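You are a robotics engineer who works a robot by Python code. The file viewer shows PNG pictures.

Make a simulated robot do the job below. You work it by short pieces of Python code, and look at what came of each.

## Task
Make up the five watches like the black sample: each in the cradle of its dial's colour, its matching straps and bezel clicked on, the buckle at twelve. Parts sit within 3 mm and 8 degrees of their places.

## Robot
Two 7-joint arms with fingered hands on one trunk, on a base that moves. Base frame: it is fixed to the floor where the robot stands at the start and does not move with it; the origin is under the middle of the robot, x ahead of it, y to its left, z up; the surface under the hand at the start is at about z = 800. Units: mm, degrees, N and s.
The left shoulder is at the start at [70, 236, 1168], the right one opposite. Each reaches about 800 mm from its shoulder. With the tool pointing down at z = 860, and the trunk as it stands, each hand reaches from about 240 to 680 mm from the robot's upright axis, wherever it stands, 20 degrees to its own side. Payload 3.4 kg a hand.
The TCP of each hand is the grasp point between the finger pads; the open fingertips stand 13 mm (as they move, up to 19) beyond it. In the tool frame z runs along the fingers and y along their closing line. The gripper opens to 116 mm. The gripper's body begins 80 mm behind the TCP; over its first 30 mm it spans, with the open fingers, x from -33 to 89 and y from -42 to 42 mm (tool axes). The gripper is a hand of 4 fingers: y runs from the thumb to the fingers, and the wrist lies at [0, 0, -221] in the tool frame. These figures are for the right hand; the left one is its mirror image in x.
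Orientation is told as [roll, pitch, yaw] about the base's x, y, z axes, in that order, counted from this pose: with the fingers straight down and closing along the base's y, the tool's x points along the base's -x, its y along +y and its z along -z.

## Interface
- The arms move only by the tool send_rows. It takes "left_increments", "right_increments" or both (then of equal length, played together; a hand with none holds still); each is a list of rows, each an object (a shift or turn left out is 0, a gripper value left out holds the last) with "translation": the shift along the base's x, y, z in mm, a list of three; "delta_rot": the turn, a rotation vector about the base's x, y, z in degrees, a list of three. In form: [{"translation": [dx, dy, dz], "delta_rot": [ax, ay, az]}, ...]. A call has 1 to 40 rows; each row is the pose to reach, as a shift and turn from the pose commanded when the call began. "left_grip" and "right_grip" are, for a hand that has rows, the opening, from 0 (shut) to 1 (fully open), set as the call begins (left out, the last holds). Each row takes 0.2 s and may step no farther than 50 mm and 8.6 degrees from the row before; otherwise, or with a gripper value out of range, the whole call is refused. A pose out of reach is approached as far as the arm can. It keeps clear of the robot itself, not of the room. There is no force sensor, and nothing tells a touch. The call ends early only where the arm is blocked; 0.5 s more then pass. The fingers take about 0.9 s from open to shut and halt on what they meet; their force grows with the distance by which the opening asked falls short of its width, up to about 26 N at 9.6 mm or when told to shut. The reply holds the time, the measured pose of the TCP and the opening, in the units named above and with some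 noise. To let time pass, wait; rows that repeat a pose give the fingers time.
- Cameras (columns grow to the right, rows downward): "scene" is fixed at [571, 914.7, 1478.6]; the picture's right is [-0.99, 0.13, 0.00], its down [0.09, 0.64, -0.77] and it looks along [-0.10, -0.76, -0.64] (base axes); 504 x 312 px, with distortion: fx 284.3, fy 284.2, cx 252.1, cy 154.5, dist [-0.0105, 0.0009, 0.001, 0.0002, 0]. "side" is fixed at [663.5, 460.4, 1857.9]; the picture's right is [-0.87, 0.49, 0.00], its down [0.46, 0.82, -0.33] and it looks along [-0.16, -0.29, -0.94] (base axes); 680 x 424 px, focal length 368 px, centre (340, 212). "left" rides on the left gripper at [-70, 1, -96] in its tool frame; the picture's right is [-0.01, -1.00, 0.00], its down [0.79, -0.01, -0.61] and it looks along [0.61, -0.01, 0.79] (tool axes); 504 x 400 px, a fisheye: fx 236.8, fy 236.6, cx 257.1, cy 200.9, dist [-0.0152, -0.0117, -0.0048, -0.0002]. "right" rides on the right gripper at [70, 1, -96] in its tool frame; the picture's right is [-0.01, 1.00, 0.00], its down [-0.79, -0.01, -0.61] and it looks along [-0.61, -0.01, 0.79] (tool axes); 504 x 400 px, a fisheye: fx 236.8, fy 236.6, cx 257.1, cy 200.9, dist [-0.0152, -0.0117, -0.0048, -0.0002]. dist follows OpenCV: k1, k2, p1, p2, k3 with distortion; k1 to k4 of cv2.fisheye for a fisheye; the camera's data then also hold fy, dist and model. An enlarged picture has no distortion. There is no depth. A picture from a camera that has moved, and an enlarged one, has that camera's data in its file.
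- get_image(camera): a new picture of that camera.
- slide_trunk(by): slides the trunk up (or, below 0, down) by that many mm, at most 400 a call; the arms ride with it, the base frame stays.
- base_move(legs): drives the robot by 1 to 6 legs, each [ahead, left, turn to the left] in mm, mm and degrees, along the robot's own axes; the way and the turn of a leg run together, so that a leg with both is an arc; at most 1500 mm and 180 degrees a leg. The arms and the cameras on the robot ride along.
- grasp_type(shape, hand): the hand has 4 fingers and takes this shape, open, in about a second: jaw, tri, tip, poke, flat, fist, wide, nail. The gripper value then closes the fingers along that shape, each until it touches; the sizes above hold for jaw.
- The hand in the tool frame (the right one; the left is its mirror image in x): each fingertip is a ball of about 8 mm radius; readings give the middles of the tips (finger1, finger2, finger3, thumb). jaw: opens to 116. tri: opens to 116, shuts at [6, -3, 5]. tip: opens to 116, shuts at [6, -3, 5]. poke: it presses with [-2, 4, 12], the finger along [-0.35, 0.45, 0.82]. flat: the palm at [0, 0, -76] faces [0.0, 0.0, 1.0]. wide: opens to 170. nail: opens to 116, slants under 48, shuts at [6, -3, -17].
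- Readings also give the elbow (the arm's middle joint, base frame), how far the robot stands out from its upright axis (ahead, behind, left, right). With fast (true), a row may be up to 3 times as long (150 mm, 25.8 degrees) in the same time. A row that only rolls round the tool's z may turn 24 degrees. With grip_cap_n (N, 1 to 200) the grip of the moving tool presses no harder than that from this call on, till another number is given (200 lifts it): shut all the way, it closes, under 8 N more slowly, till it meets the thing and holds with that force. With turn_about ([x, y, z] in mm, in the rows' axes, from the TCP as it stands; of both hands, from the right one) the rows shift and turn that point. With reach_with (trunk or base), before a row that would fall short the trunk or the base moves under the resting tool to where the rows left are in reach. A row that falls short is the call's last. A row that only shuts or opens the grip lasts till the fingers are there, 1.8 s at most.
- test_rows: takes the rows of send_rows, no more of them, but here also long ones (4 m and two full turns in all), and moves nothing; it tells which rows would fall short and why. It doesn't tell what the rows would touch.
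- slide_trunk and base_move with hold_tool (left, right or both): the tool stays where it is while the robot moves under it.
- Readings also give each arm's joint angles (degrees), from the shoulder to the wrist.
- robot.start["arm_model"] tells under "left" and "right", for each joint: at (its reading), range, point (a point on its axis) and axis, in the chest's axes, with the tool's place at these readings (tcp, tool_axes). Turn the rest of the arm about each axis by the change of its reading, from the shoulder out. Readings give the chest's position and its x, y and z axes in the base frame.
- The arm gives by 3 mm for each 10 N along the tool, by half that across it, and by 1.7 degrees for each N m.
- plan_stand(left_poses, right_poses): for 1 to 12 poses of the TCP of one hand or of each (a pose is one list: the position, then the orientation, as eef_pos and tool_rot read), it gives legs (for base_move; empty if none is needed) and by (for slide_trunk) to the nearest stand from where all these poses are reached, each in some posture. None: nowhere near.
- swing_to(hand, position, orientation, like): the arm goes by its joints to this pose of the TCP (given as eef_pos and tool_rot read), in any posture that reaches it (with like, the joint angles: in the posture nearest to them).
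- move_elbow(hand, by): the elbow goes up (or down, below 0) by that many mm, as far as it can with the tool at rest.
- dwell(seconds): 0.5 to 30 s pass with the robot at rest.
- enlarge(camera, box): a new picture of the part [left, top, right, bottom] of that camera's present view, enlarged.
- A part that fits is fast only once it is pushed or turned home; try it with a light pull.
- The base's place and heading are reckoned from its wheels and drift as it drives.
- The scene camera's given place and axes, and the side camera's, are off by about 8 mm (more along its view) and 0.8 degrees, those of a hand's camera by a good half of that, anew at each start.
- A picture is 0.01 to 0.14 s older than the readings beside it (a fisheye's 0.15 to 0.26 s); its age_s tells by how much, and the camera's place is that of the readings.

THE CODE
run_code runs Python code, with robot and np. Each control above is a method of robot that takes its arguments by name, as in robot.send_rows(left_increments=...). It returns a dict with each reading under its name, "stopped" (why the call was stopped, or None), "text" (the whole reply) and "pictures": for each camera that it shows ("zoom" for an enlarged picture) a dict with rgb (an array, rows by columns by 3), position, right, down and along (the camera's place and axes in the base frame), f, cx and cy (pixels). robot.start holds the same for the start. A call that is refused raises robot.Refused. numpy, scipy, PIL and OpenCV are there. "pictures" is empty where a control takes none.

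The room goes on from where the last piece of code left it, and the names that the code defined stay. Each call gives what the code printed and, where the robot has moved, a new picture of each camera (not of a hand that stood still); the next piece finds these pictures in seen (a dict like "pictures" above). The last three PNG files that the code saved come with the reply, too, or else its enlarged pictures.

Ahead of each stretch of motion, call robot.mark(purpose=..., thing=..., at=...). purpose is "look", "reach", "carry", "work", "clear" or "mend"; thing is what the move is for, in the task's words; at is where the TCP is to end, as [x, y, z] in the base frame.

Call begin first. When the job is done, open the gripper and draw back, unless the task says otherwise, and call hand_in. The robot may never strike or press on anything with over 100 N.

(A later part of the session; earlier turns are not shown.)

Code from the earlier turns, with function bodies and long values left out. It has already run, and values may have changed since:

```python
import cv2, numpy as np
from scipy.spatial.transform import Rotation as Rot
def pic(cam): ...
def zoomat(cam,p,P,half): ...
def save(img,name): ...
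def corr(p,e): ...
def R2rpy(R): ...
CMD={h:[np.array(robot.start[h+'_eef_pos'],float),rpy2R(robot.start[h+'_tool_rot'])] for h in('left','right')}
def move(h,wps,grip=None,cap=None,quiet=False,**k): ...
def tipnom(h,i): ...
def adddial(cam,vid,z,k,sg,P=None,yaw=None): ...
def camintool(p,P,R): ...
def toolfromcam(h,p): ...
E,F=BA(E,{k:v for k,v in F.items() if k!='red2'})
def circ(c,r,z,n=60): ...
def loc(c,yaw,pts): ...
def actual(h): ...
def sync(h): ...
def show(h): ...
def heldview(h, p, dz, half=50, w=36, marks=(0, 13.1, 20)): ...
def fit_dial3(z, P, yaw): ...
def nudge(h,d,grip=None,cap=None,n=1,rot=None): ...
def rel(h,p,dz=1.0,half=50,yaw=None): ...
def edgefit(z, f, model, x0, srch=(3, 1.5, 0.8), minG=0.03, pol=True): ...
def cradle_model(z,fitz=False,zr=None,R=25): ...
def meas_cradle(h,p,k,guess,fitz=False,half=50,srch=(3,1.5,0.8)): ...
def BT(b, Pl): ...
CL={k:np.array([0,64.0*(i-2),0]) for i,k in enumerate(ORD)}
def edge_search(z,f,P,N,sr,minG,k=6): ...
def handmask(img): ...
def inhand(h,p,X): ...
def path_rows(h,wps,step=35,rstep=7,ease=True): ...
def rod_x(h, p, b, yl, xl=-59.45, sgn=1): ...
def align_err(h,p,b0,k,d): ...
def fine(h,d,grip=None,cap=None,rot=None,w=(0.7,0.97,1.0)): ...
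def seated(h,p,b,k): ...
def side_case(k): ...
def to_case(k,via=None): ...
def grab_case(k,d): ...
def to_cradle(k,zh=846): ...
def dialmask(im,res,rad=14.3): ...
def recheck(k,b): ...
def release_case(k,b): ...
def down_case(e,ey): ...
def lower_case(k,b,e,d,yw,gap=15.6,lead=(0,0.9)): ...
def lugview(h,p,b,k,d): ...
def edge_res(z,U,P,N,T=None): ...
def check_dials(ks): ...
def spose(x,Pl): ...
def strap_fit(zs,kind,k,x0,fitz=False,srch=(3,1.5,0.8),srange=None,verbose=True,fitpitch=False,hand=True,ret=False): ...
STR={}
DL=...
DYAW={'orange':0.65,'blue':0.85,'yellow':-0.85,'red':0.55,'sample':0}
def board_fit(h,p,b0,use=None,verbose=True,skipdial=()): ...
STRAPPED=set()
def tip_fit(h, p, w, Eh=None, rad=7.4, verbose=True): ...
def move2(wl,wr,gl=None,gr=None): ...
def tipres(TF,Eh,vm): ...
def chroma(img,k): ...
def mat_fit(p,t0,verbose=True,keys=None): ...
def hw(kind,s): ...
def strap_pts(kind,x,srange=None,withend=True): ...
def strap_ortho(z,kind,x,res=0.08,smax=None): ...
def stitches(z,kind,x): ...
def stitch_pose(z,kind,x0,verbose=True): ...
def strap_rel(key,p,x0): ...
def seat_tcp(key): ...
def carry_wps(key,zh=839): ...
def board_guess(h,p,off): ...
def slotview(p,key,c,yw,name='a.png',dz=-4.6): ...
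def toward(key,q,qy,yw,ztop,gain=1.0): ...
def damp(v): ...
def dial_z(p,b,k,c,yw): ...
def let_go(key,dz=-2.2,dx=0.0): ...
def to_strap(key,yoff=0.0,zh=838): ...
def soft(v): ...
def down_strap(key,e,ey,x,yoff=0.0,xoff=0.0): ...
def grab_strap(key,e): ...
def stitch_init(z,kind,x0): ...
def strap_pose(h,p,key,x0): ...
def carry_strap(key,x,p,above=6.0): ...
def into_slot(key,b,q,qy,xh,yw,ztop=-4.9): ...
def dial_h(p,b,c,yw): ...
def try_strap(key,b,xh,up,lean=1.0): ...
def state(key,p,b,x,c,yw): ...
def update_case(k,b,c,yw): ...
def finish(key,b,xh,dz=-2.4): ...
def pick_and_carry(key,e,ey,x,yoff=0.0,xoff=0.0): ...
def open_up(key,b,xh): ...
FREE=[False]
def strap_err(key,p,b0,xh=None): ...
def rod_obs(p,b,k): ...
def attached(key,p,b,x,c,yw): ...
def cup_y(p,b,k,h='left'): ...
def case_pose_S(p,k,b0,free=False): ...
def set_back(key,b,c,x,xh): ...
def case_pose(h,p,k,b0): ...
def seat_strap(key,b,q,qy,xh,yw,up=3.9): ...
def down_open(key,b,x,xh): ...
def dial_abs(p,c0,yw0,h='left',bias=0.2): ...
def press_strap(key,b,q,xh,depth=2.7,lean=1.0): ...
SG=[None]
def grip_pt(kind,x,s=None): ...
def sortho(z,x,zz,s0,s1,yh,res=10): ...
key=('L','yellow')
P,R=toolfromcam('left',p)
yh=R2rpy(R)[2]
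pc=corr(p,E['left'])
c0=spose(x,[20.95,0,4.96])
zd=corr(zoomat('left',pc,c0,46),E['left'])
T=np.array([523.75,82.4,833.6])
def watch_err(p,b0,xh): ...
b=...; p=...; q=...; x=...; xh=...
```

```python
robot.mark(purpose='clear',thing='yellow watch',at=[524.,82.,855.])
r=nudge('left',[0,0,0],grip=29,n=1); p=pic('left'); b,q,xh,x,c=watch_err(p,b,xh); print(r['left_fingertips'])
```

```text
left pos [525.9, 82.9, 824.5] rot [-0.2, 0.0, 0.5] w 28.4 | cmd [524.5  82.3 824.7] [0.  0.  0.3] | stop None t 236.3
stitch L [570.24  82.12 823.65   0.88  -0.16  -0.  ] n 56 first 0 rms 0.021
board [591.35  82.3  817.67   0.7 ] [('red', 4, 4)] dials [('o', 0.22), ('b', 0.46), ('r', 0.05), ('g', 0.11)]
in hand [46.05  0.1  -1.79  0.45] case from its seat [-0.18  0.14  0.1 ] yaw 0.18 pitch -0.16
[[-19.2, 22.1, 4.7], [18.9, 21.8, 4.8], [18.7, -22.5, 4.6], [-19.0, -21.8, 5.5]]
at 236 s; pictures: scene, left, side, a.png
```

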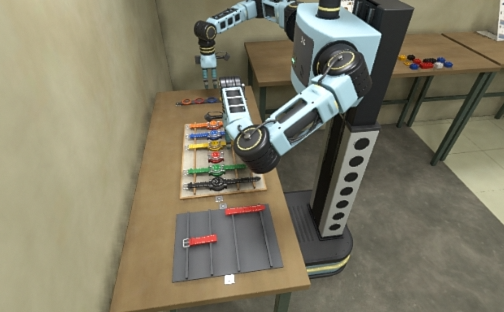

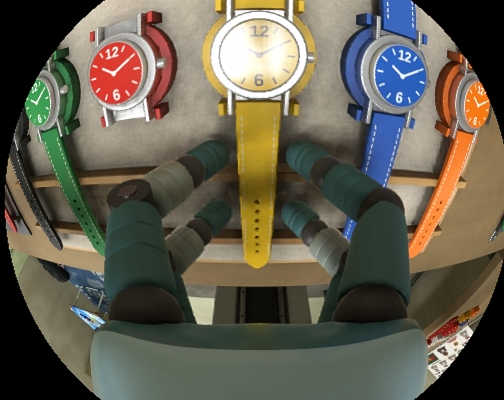

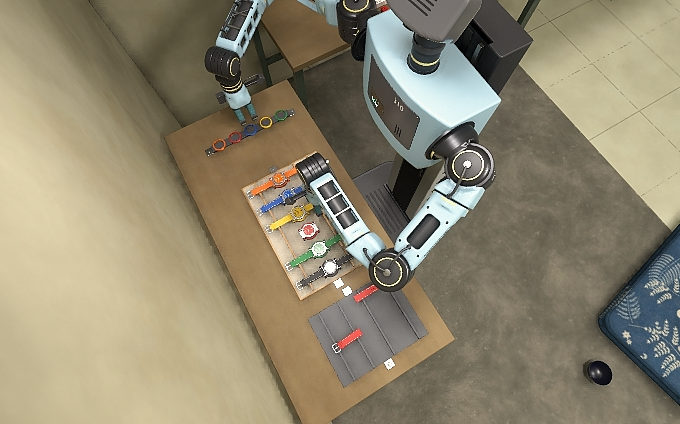

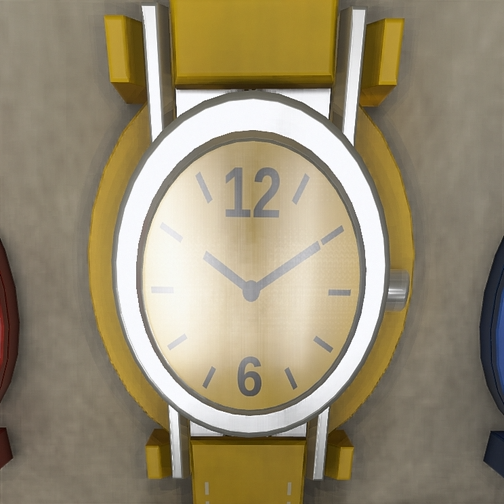

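```python
DL['yellow'][:2]=CL['yellow'][:2]+np.array([0.1,0.0]); DYAW['yellow']=-0.35
STR[('L','red')]=np.array([573.2,388.2,816.1,1.35,0])
key=('L','red'); FREE[0]=False; e,ey,x,z=to_strap(key); save(z['rgb'],'c.png')
```

```text
left pos [526.6, 385.2, 839.2] rot [0.1, 0.2, 1.3] w 28.6 | cmd [525.5 384.1 838. ] [0.  0.  1.3] | stop None t 240.0
left actual [525.13 383.53 838.03] [0.14 0.18 1.31] off [-0.38 -0.58  0.03] w 28.6
stitch L [571.01 384.34 816.64   1.24  -0.05   0.  ] n 56 first 0 rms 0.017
grip point minus TCP [ -0.61  -0.19 -21.43] yaw -0.08
at 240 s; pictures: scene, left, side, c.png
```

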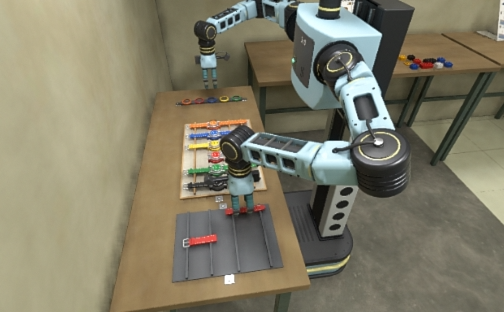

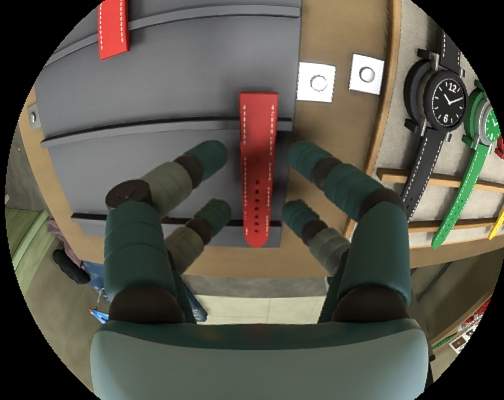

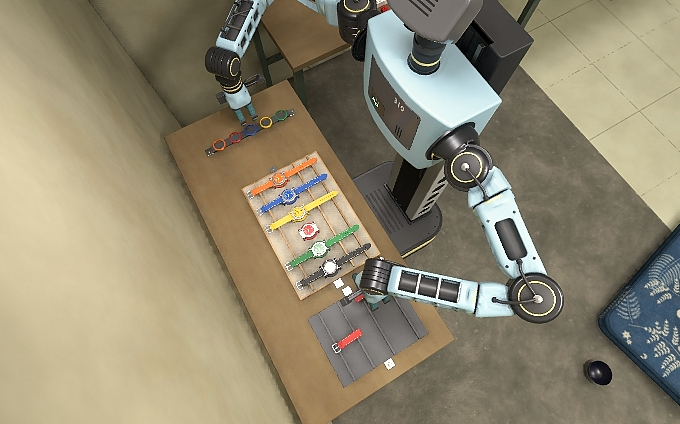

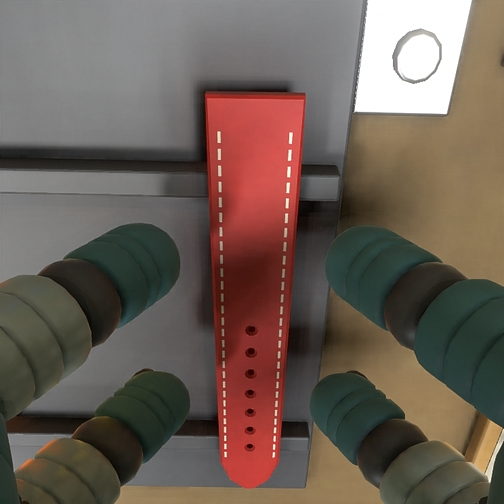

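```python
save(np.concatenate([sortho(z,x,0,-95,3,24,8),sortho(z,x,-3.3,-95,3,24,8)],1),'a.png')
```

```text
at 240 s; pictures: a.png
```

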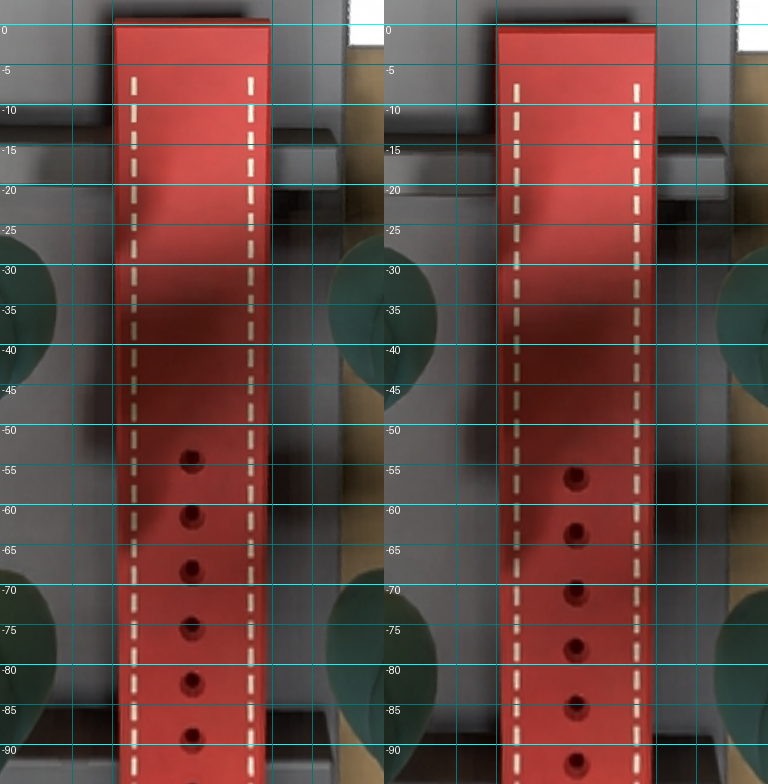

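```python
SG[0]=48.5; e=e-[2.0,0,0]
b,q,qy,xh,x,c,yw=pick_and_carry(key,e,ey,x)
```

```text
left pos [524.0, 384.6, 820.2] rot [0.1, 0.2, 1.3] w 28.6 | cmd [523.8 384.  819.6] [0.  0.  1.2] | stop None t 241.5
left actual [523.44 382.24 819.86] [0.09 0.3  1.3 ] off [-0.37 -1.78  0.29] w 28.6
stitch L [571.16 385.3  815.91   1.25   0.07  -0.13] n 56 first 0 rms 0.018
grip point minus TCP [-0.76  2.   -3.9 ] yaw -0.05
left pos [525.0, 385.5, 817.2] rot [0.1, 0.2, 1.3] w 13.3 | cmd [523.8 385.2 818.7] [0.  0.  1.2] | stop None t 242.2
[[-19.5, 16.9, 5.2], [19.2, 16.0, 5.5], [19.1, -15.9, 5.7], [-18.9, -16.0, 5.4]]
stitch L [571.57 385.54 817.52   1.34  -0.04  -0.14] n 56 first 0 rms 0.021
grip point minus TCP [-0.93  0.13 -3.25] yaw -0.06
left pos [521.5, 143.9, 831.7] rot [0.2, 0.1, 2.0] w 16.8 | cmd [521.3 144.9 831.8] [0.  0.  1.9] | stop None t 245.9
left actual [521.41 142.43 831.38] [0.22 0.15 1.91] off [ 0.11 -2.42 -0.44] w 16.8
stitch L [569.08 144.64 828.68   2.28   0.12  -0.12] n 56 first 0 rms 0.027
board [591.52  81.93 816.17   0.74] ['b', 'y', 'r', 's', 'g'] res 0.31 own minus expected [0.27 0.14 0.  ] size z 10.49 score 0.93
in hand [47.71  0.62 -2.7   0.38] | end from dial [-21.58  -1.41   1.61] yaw 2.25 pitch 0.12 roll -0.12
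at 246 s; pictures: scene, left, side, c.png, a.png
```

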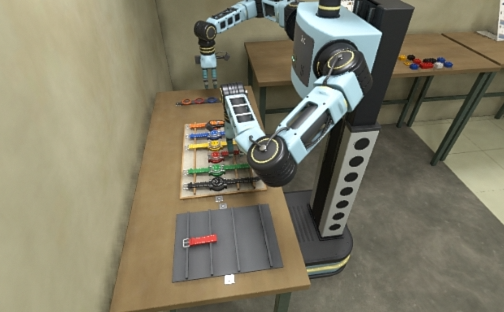

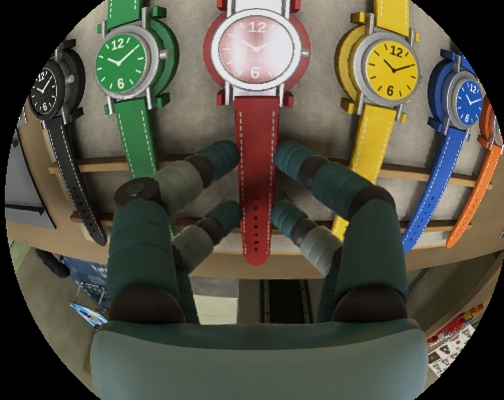

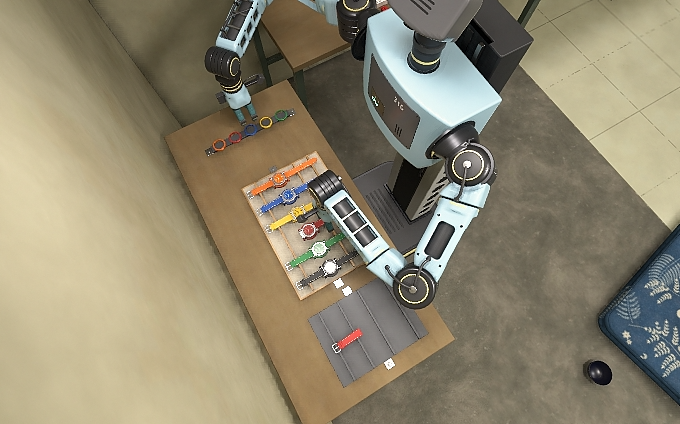

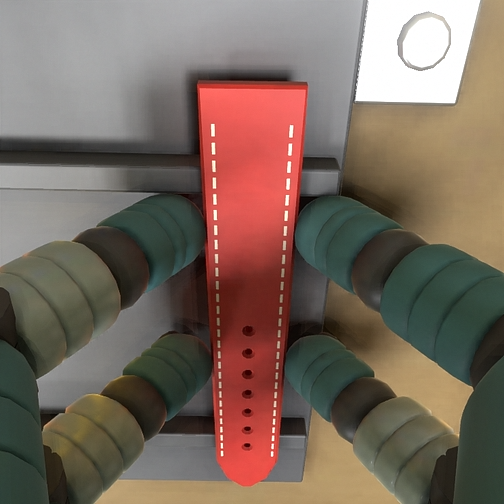

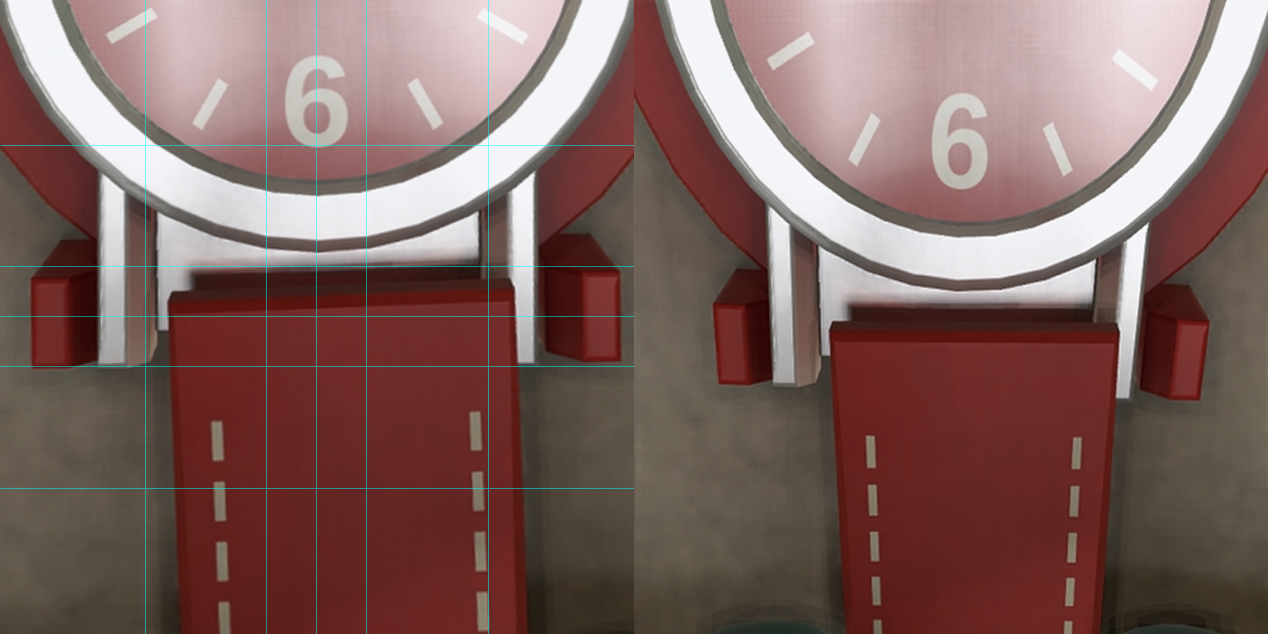

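```python
r=fine('left',[0.3,2.3,-1.5],rot=[0,0,-1.6]); p=show('left'); b,q,qy,xh,x,c,yw=strap_err(key,p,b,xh); slotview(p,key,c,yw)
if abs(q[1])<1.2 and abs(qy-0.6)<0.8: b,q,qy,xh,x,c,yw=seat_strap(key,b,q,qy,xh,yw,up=4.2)
```

```text
left pos [521.9, 147.7, 830.3] rot [0.1, 0.2, 0.3] w 16.8 | cmd [521.6 147.2 830.3] [0.  0.  0.3] | stop None t 246.9
left actual [521.   145.74 831.36] [0.2  0.3  0.25] off [-0.6  -1.41  1.05] w 16.8
stitch L [568.7  146.55 828.54   0.64   0.27  -0.16] n 56 first 0 rms 0.031
board [590.81  82.01 818.64   0.69] ['b', 'y', 'r', 's', 'g'] res 0.31 own minus expected [0.26 0.21 0.  ] size z 10.46 score 0.92
in hand [47.71  0.6  -2.82  0.39] | end from dial [-21.3    0.38  -1.  ] yaw 0.49 pitch 0.27 roll -0.16
left pos [522.2, 147.5, 826.8] rot [0.1, 0.2, 0.3] w 16.7 | cmd [521.8 146.9 826.4] [0.  0.  0.3] | stop None t 248.0
left actual [521.42 147.16 826.58] [0.31 0.23 0.29] off [-0.33  0.24  0.17] w 16.7
stitch L [569.13 147.83 823.95   0.5    0.09   0.11] n 56 first 0 rms 0.029
board [591.56  83.46 817.24   0.82] ['y', 'r', 's', 'g'] res 0.28 own minus expected [0.22 0.27 0.  ] size z 10.48 score 0.9
in hand [47.71  0.42 -2.63  0.21] | end from dial [-21.43   0.31  -4.19] yaw -0.03 pitch 0.09 roll 0.11
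left pos [521.7, 146.9, 825.5] rot [-0.1, 0.8, 0.4] w 16.7 | cmd [522.2 146.8 823.3] [0.  1.  0.3] | stop None t 249.3
left actual [521.69 145.64 823.97] [-0.09  0.79  0.33] off [-0.54 -1.12  0.62] w 16.7
stitch L [569.31 146.28 822.34   0.54  -0.09  -0.19] n 52 first 0 rms 0.038
board [591.29  82.28 816.28   0.81] ['y', 'r', 's', 'g'] res 0.31 own minus expected [0.14 0.27 0.  ] size z 10.5 score 0.88
in hand [47.62  0.36 -1.63  0.21] | end from dial [-20.92  -0.01  -4.84] yaw -0.13 pitch -0.09 roll -0.19
   end rose 0.12 | dial rose 0.01 0.91
left pos [523.2, 147.5, 827.1] rot [0.0, -0.1, 0.3] w 17.3 | cmd [522.2 146.8 827.5] [0.  0.  0.3] | stop None t 250.6
left actual [522.06 145.71 827.83] [-0.07  0.03  0.31] off [-0.17 -1.05  0.28] w 17.3
stitch L [569.79 146.06 825.65   0.38   0.01  -0.39] n 52 first 0 rms 0.049
board [591.63  82.43 818.45   0.71] ['b', 'y', 'r', 's', 'g'] res 0.35 own minus expected [ 0.23 -0.12  0.  ] size z 11.66 score 0.91
in hand [47.73  0.1  -2.18  0.08] | end from dial [-20.98  -0.05  -3.7 ] yaw -0.13 pitch 0.01 roll -0.39
   end rose 1.26 | dial rose 1.13 0.91
at 251 s; pictures: scene, left, side, a.png, b.png
```

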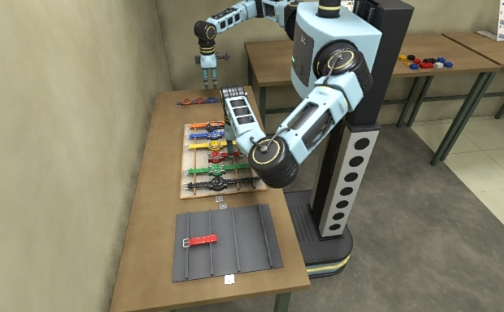

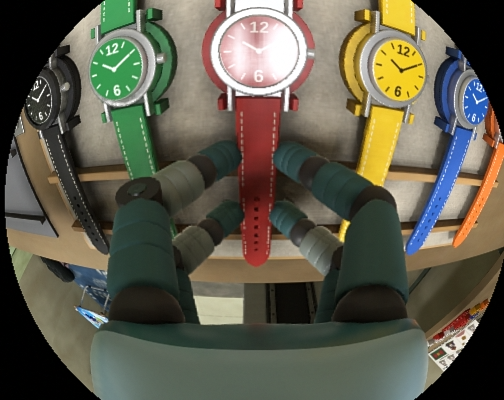

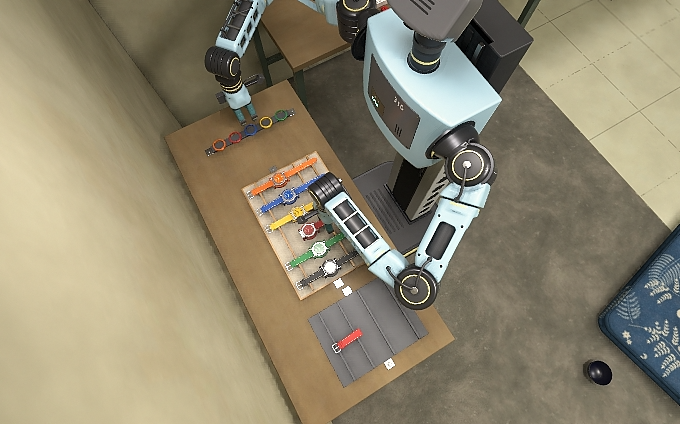

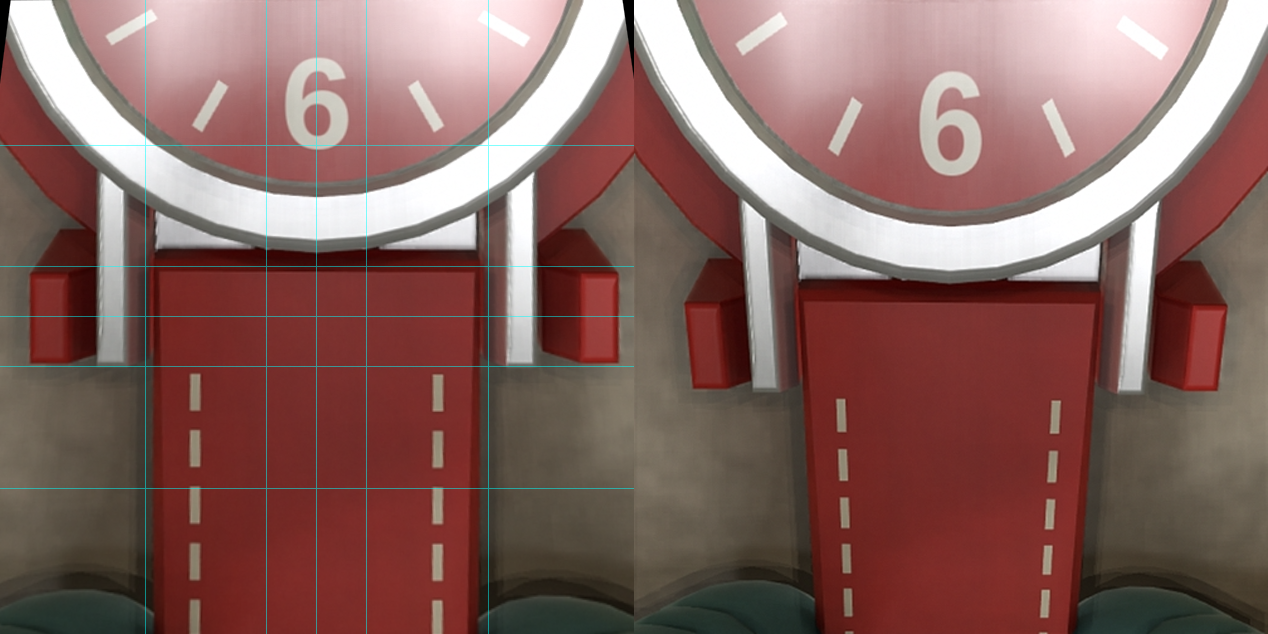

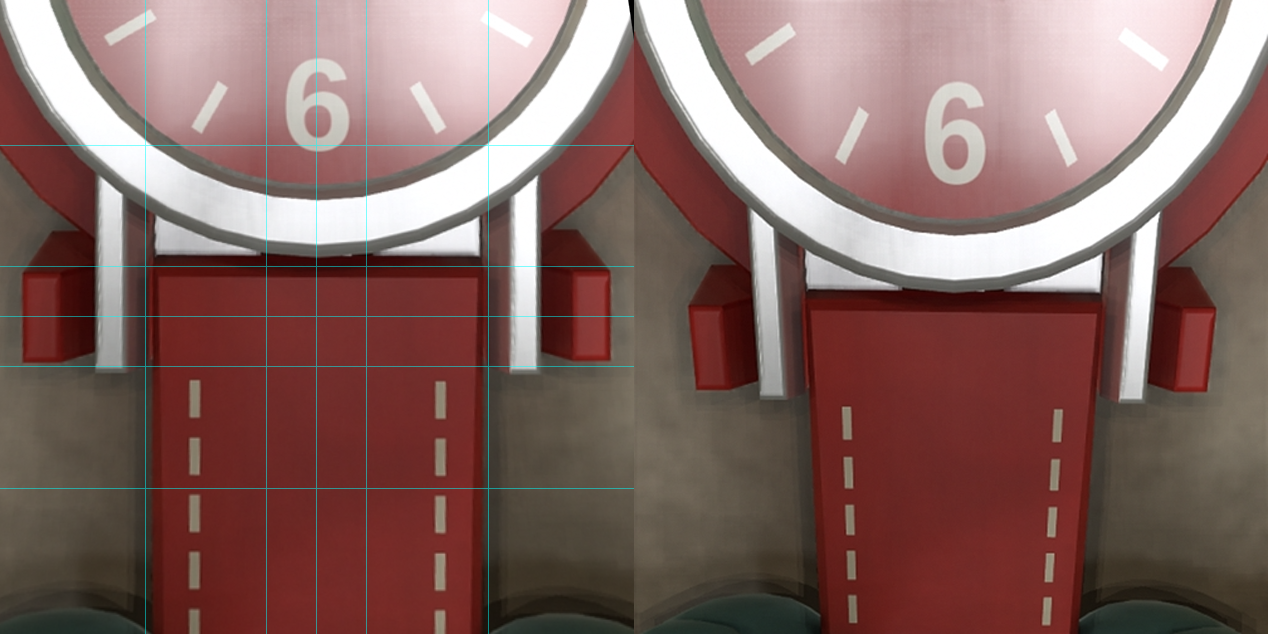

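```python
def open_up(key,b,xh):
    r=nudge('left',[0,0,0],grip=29.5,n=1); print(r['left_fingertips']); p=pic('left'); b,q,qy,xh,x,c,yw=strap_err(key,p,b,xh); attached(key,p,b,x,c,yw); update_case(key[1],b,c,yw); STRAPPED.add(key[1]); slotview(p,key,c,yw)
    return r['left_width']
down_open(key,b,x,xh); SG[0]=None
key=('S','red'); FREE[0]=False; e,ey,x,z=to_strap(key); save(z['rgb'],'c.png')
pc=corr(pic('left'),E['left']); z1=corr(zoomat('left',pc,spose(x,[50,0,0]),75),E['left'])
save(np.concatenate([sortho(z1,x,0,-3,97,26,7),sortho(z1,x,-3.3,-3,97,26,7)],1),'b.png')
```

```text
left pos [522.0, 146.8, 824.3] rot [0.0, -0.1, 0.3] w 17.3 | cmd [522.2 146.8 825.4] [0.  0.  0.3] | stop None t 251.2
left pos [521.9, 146.8, 824.2] rot [0.0, -0.1, 0.3] w 29.7 | cmd [522.2 146.8 825.4] [0.  0.  0.3] | stop None t 252.2
[[-18.6, 22.8, 4.6], [19.6, 22.4, 4.0], [19.3, -22.6, 3.6], [-17.9, -22.4, 3.7]]
stitch L [567.77 145.12 823.35   0.3   -0.05  -0.1 ] n 56 first 0 rms 0.024
board [589.7   81.42 817.3    0.74] ['y', 'r', 's', 'g'] res 0.31 own minus expected [ 0.13 -0.13  0.  ] size z 10.55 score 0.83
in hand [47.71  0.16 -1.78  0.06] | end from dial [-20.93  -0.07  -4.85] yaw 0.04 pitch -0.05 roll -0.1
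   end rose 0.11 | dial rose -0.01 0.89
red dial now [-0.17 63.87 10.9 ] -0.48
left pos [648.1, 466.3, 838.9] rot [0.0, 0.0, 0.8] w 30.4 | cmd [646.8 465.7 838. ] [0. 0. 1.] | stop None t 256.4
left actual [646.27 465.39 838.65] [0.08 0.21 0.68] off [-0.49 -0.29  0.65] w 30.4
stitch S [599.47 465.65 818.03   3.28   0.93   0.04] n 28 first 0 rms 0.016
grip point minus TCP [ -1.88   2.83 -21.35] yaw 2.6
at 256 s; pictures: scene, left, side, a.png, c.png, b.png
```

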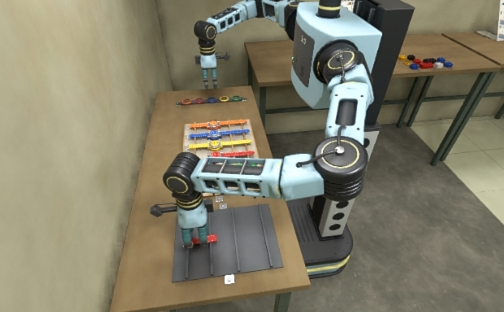

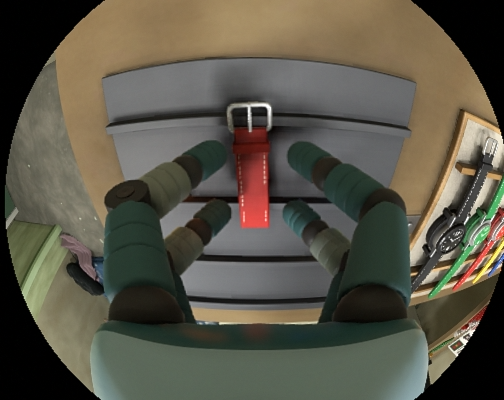

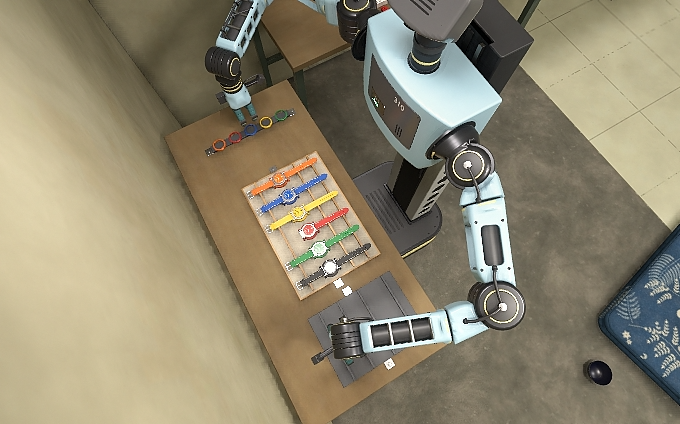

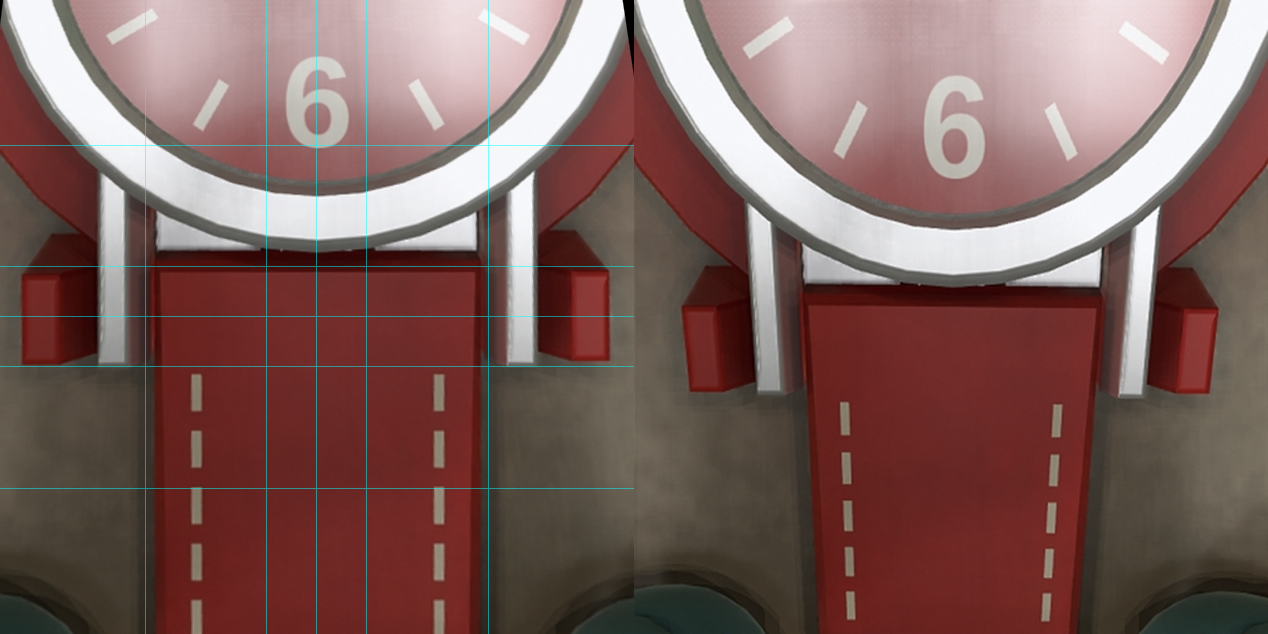

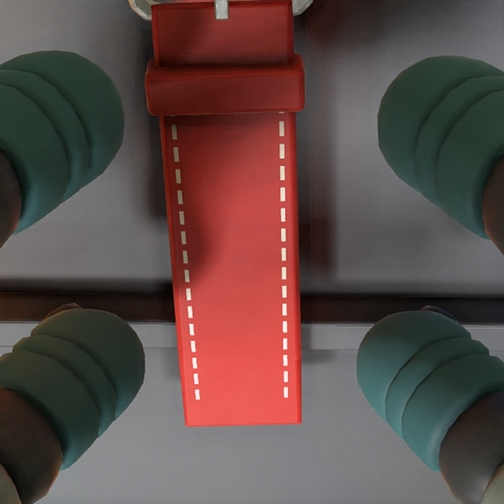

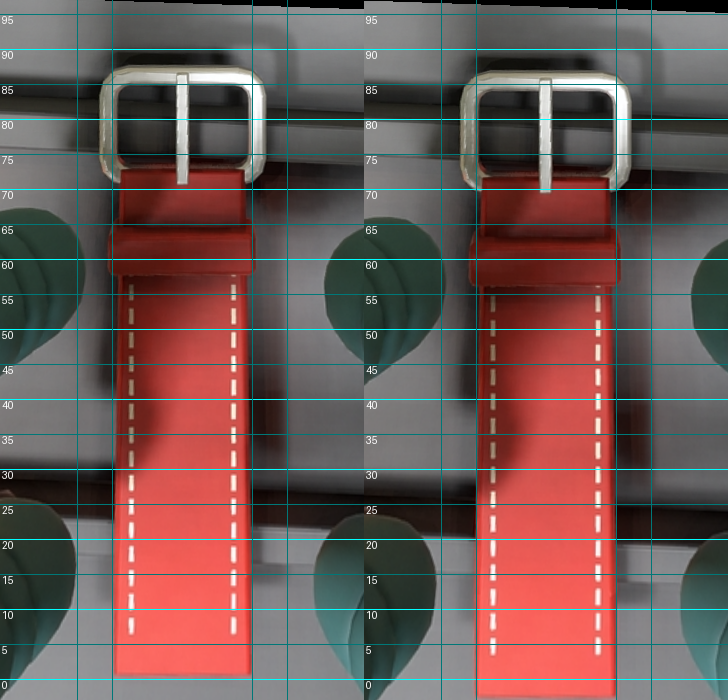

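```python
SG[0]=46.6; e=e+[1.6,0.1,0]
b,q,qy,xh,x,c,yw=pick_and_carry(key,e,ey*1.25,x)
```

```text
left pos [646.1, 467.5, 820.3] rot [-0.2, 0.1, 2.9] w 30.4 | cmd [646.6 467.7 819.7] [0.  0.  3.2] | stop None t 257.7
left actual [646.12 467.06 820.15] [-0.02  0.2   2.93] off [-0.51 -0.65  0.5 ] w 30.4
stitch S [599.93 466.3  817.     3.27   0.7    0.03] n 28 first 0 rms 0.013
grip point minus TCP [ 0.34  1.89 -3.71] yaw 0.33
left pos [647.0, 469.2, 818.6] rot [-0.2, 0.1, 2.9] w 17.4 | cmd [646.6 468.8 818.9] [0.  0.  3.2] | stop None t 258.5
[[-18.9, 16.6, 5.0], [18.3, 16.9, 5.6], [18.8, -15.8, 4.8], [-18.7, -17.1, 5.0]]
stitch S [599.78 467.06 815.63   2.82   0.7   -0.01] n 28 first 0 rms 0.012
grip point minus TCP [ 0.35  0.24 -2.82] yaw -0.13
left pos [658.3, 147.8, 831.8] rot [0.1, 0.2, 1.0] w 16.3 | cmd [657.1 147.5 830.8] [0. 0. 1.] | stop None t 262.8
left actual [656.5  146.59 831.44] [0.05 0.19 0.97] off [-0.6  -0.94  0.59] w 16.3
stitch S [610.36 146.54 829.44  -0.19   0.65   0.26] n 28 first 0 rms 0.02
dial score 1.0 rods [-0.35 -0.25 -0.52] [50. 30. 30.] [0.1  0.15 0.17]
dial y in cup -0.26 [[0.4, 21.0], [-0.15, 26.0]]
in hand [-46.14   0.73  -2.    -1.16] | end from dial [20.12 -0.53  0.37] yaw -0.54 pitch 0.65 roll 0.26
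at 263 s; pictures: scene, left, side, c.png, a.png
```

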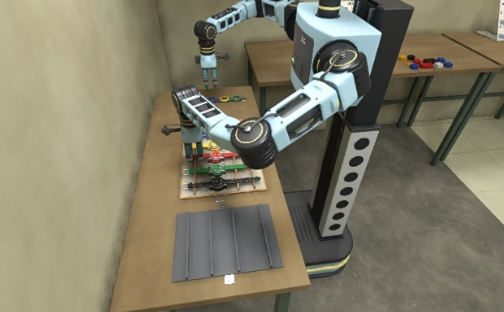

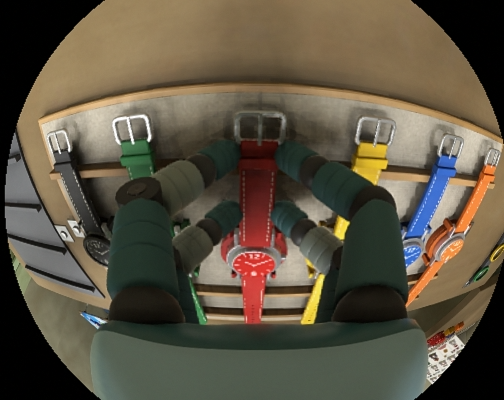

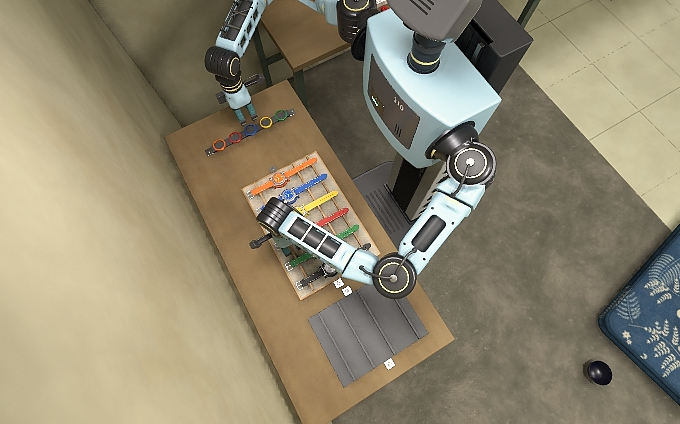

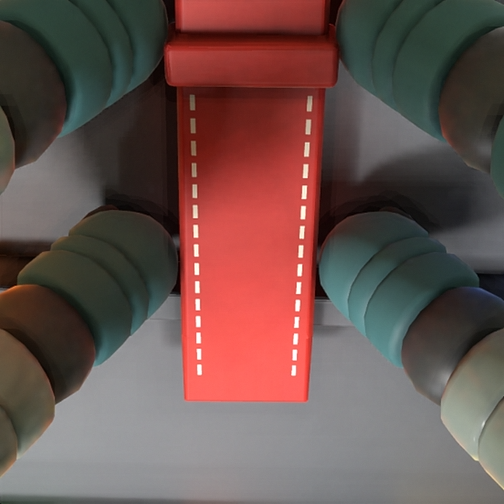

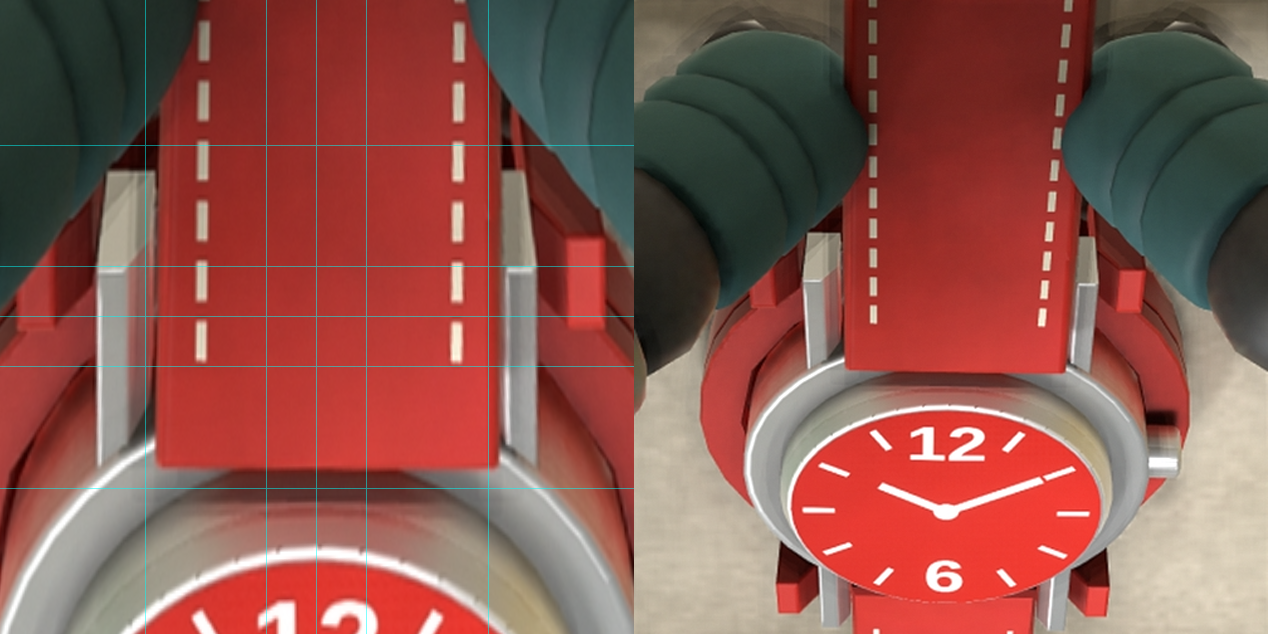

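```python
def into_slot(key,b,q,qy,xh,yw,ztop=-4.9):
    sg=1 if key[0]=='S' else -1; v=Rot.from_euler('z',yw,degrees=True).apply([sg*21.05-q[0],-q[1],0]); v[:2]=np.sign(v[:2])*np.maximum(np.abs(v[:2])*0.6,np.abs(v[:2])-0.6); dz=ztop-q[2]; P=CMD['left'][0]
    dy=0.6-qy; dy=dy*0.9 if abs(dy)>0.6 else 0; v[1]-=xh[0]*np.radians(dy); y=R2rpy(CMD['left'][1])[2]+dy
    robot.mark(purpose='work',thing=key[1]+(' buckle' if key[0]=='S' else ' long')+' strap',at=[float(t) for t in P+v+[0,0,dz-3]])
    r=move('left',[(P+v+[0,0,dz*0.2],(0,0,y),1.2),(P+v+[0,0,dz],None,2.5)])
    p=show('left'); out=strap_err(key,p,b,xh); slotview(p,key,out[5],out[6]); return out
b,q,qy,xh,x,c,yw=seat_strap(key,b,q,qy,xh,yw,up=4.3)
```

```text
left pos [659.1, 147.9, 824.0] rot [0.1, 0.3, 2.2] w 16.3 | cmd [657.7 148.7 825.6] [0. 0. 2.] | stop None t 264.2
left actual [656.66 146.29 825.89] [0.22 0.24 2.09] off [-1.   -2.38  0.32] w 16.3
stitch S [610.55 145.32 824.02   0.95   0.84   0.36] n 28 first 0 rms 0.018
  end edge seen at -1.25
board from rods [-1.27 -0.64] [0 1 1] | dial, if seated, at x 0.19
dial y in cup -0.12 [[0.05, 22.0], [-0.15, 28.0]]
in hand [-46.12   0.71  -1.88  -1.14] | end from dial [21.91 -0.01 -3.53] yaw 0.25 pitch 0.84 roll 0.36
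NOT IN SLOT
at 264 s; pictures: scene, left, side, a.png
```

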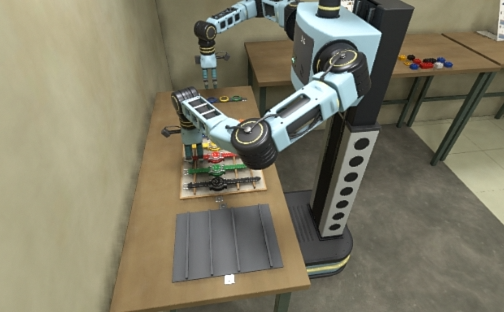

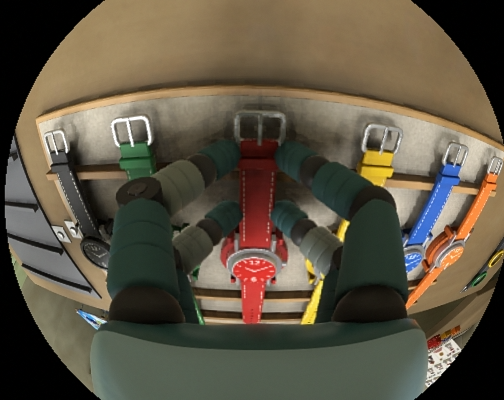

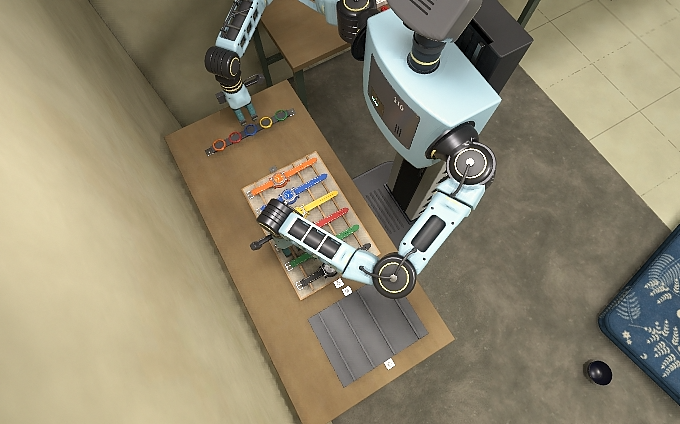

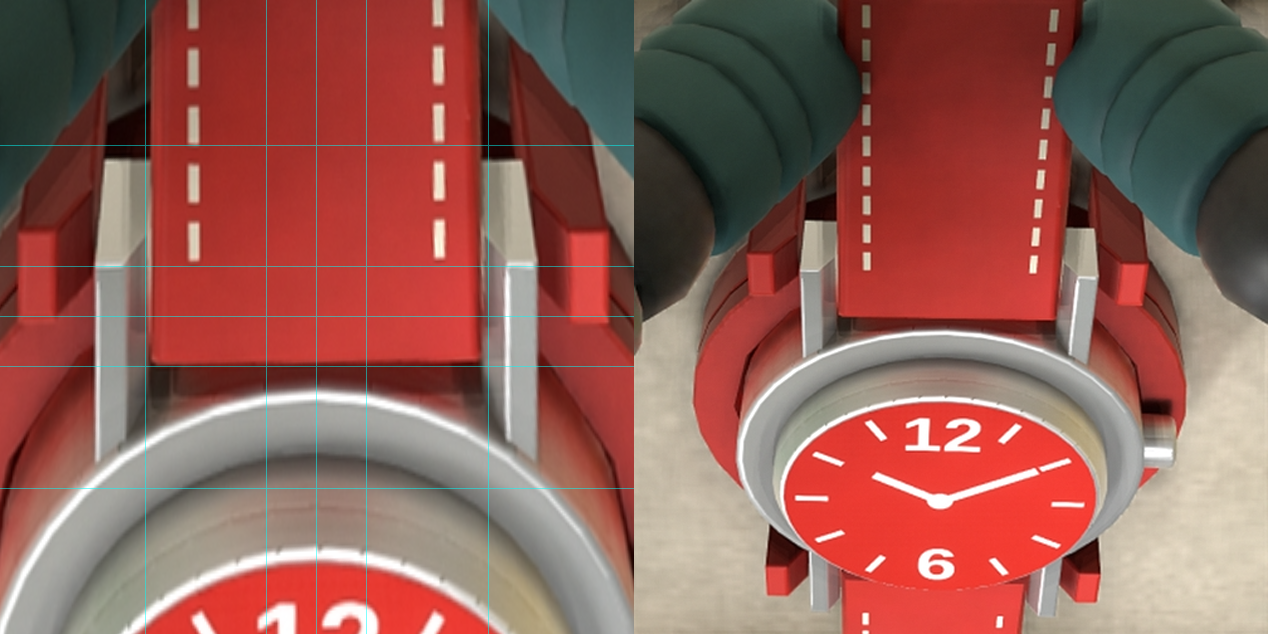

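```python
b[2]+=1.0; b[0]+=1.0
b,q,qy,xh,x,c,yw=press_strap(key,b,np.array([20.9,0,-4.4]),xh,depth=2.6); attached(key,pic('left'),b,x,c,yw); FREE[0]=True
(b,q,qy,xh,x,c,yw),p=try_strap(key,b,xh,4.3); attached(key,p,b,x,c,yw)
```

```text
left pos [657.6, 148.3, 824.5] rot [0.0, -0.8, 2.1] w 17.4 | cmd [657.7 148.7 822.6] [-0. -1.  2.] | stop None t 265.3
left actual [656.46 146.97 823.5 ] [ 0.06 -0.82  1.94] off [-1.25 -1.7   0.95] w 17.4
stitch S [610.23 146.22 821.63   1.14  -0.06  -0.24] n 28 first 0 rms 0.094
  end edge seen at -2.0
board from rods [-0.01 -0.14] [1 1 0] | dial, if seated, at x -0.36
dial y in cup -0.12 [[0.1, 21.0], [-0.15, 27.0]]
in hand [-46.23   0.82  -1.87  -0.8 ] | end from dial [21.27 -0.02 -4.58] yaw 0.8 pitch -0.06 roll -0.24
   end rose 0.38 | gap if the case came along 20.77 | gap if it stayed 21.27
left pos [658.9, 149.1, 826.6] rot [-0.2, 0.1, 2.1] w 17.4 | cmd [657.7 148.7 826.9] [0. 0. 2.] | stop None t 266.6
left actual [657.48 149.43 827.53] [-0.08  0.18  1.99] off [-0.23  0.76  0.68] w 17.4
stitch S [611.27 148.57 825.48   1.3   -0.01  -1.15] n 26 first 0 rms 0.063
  end edge seen at -1.95
board from rods [-0.08 -1.12] [0 1 1] | dial, if seated, at x -1.69
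dial y in cup 0.51 [[-0.35, 20.0], [-1.05, 25.0]]
in hand [-46.21   0.74  -2.04  -0.69] | end from dial [22.43  0.2  -3.81] yaw 1.45 pitch -0.01 roll -1.15
   end rose 1.15 | gap if the case came along 20.79 | gap if it stayed 22.43
at 267 s; pictures: scene, side, a.png, b.png
```

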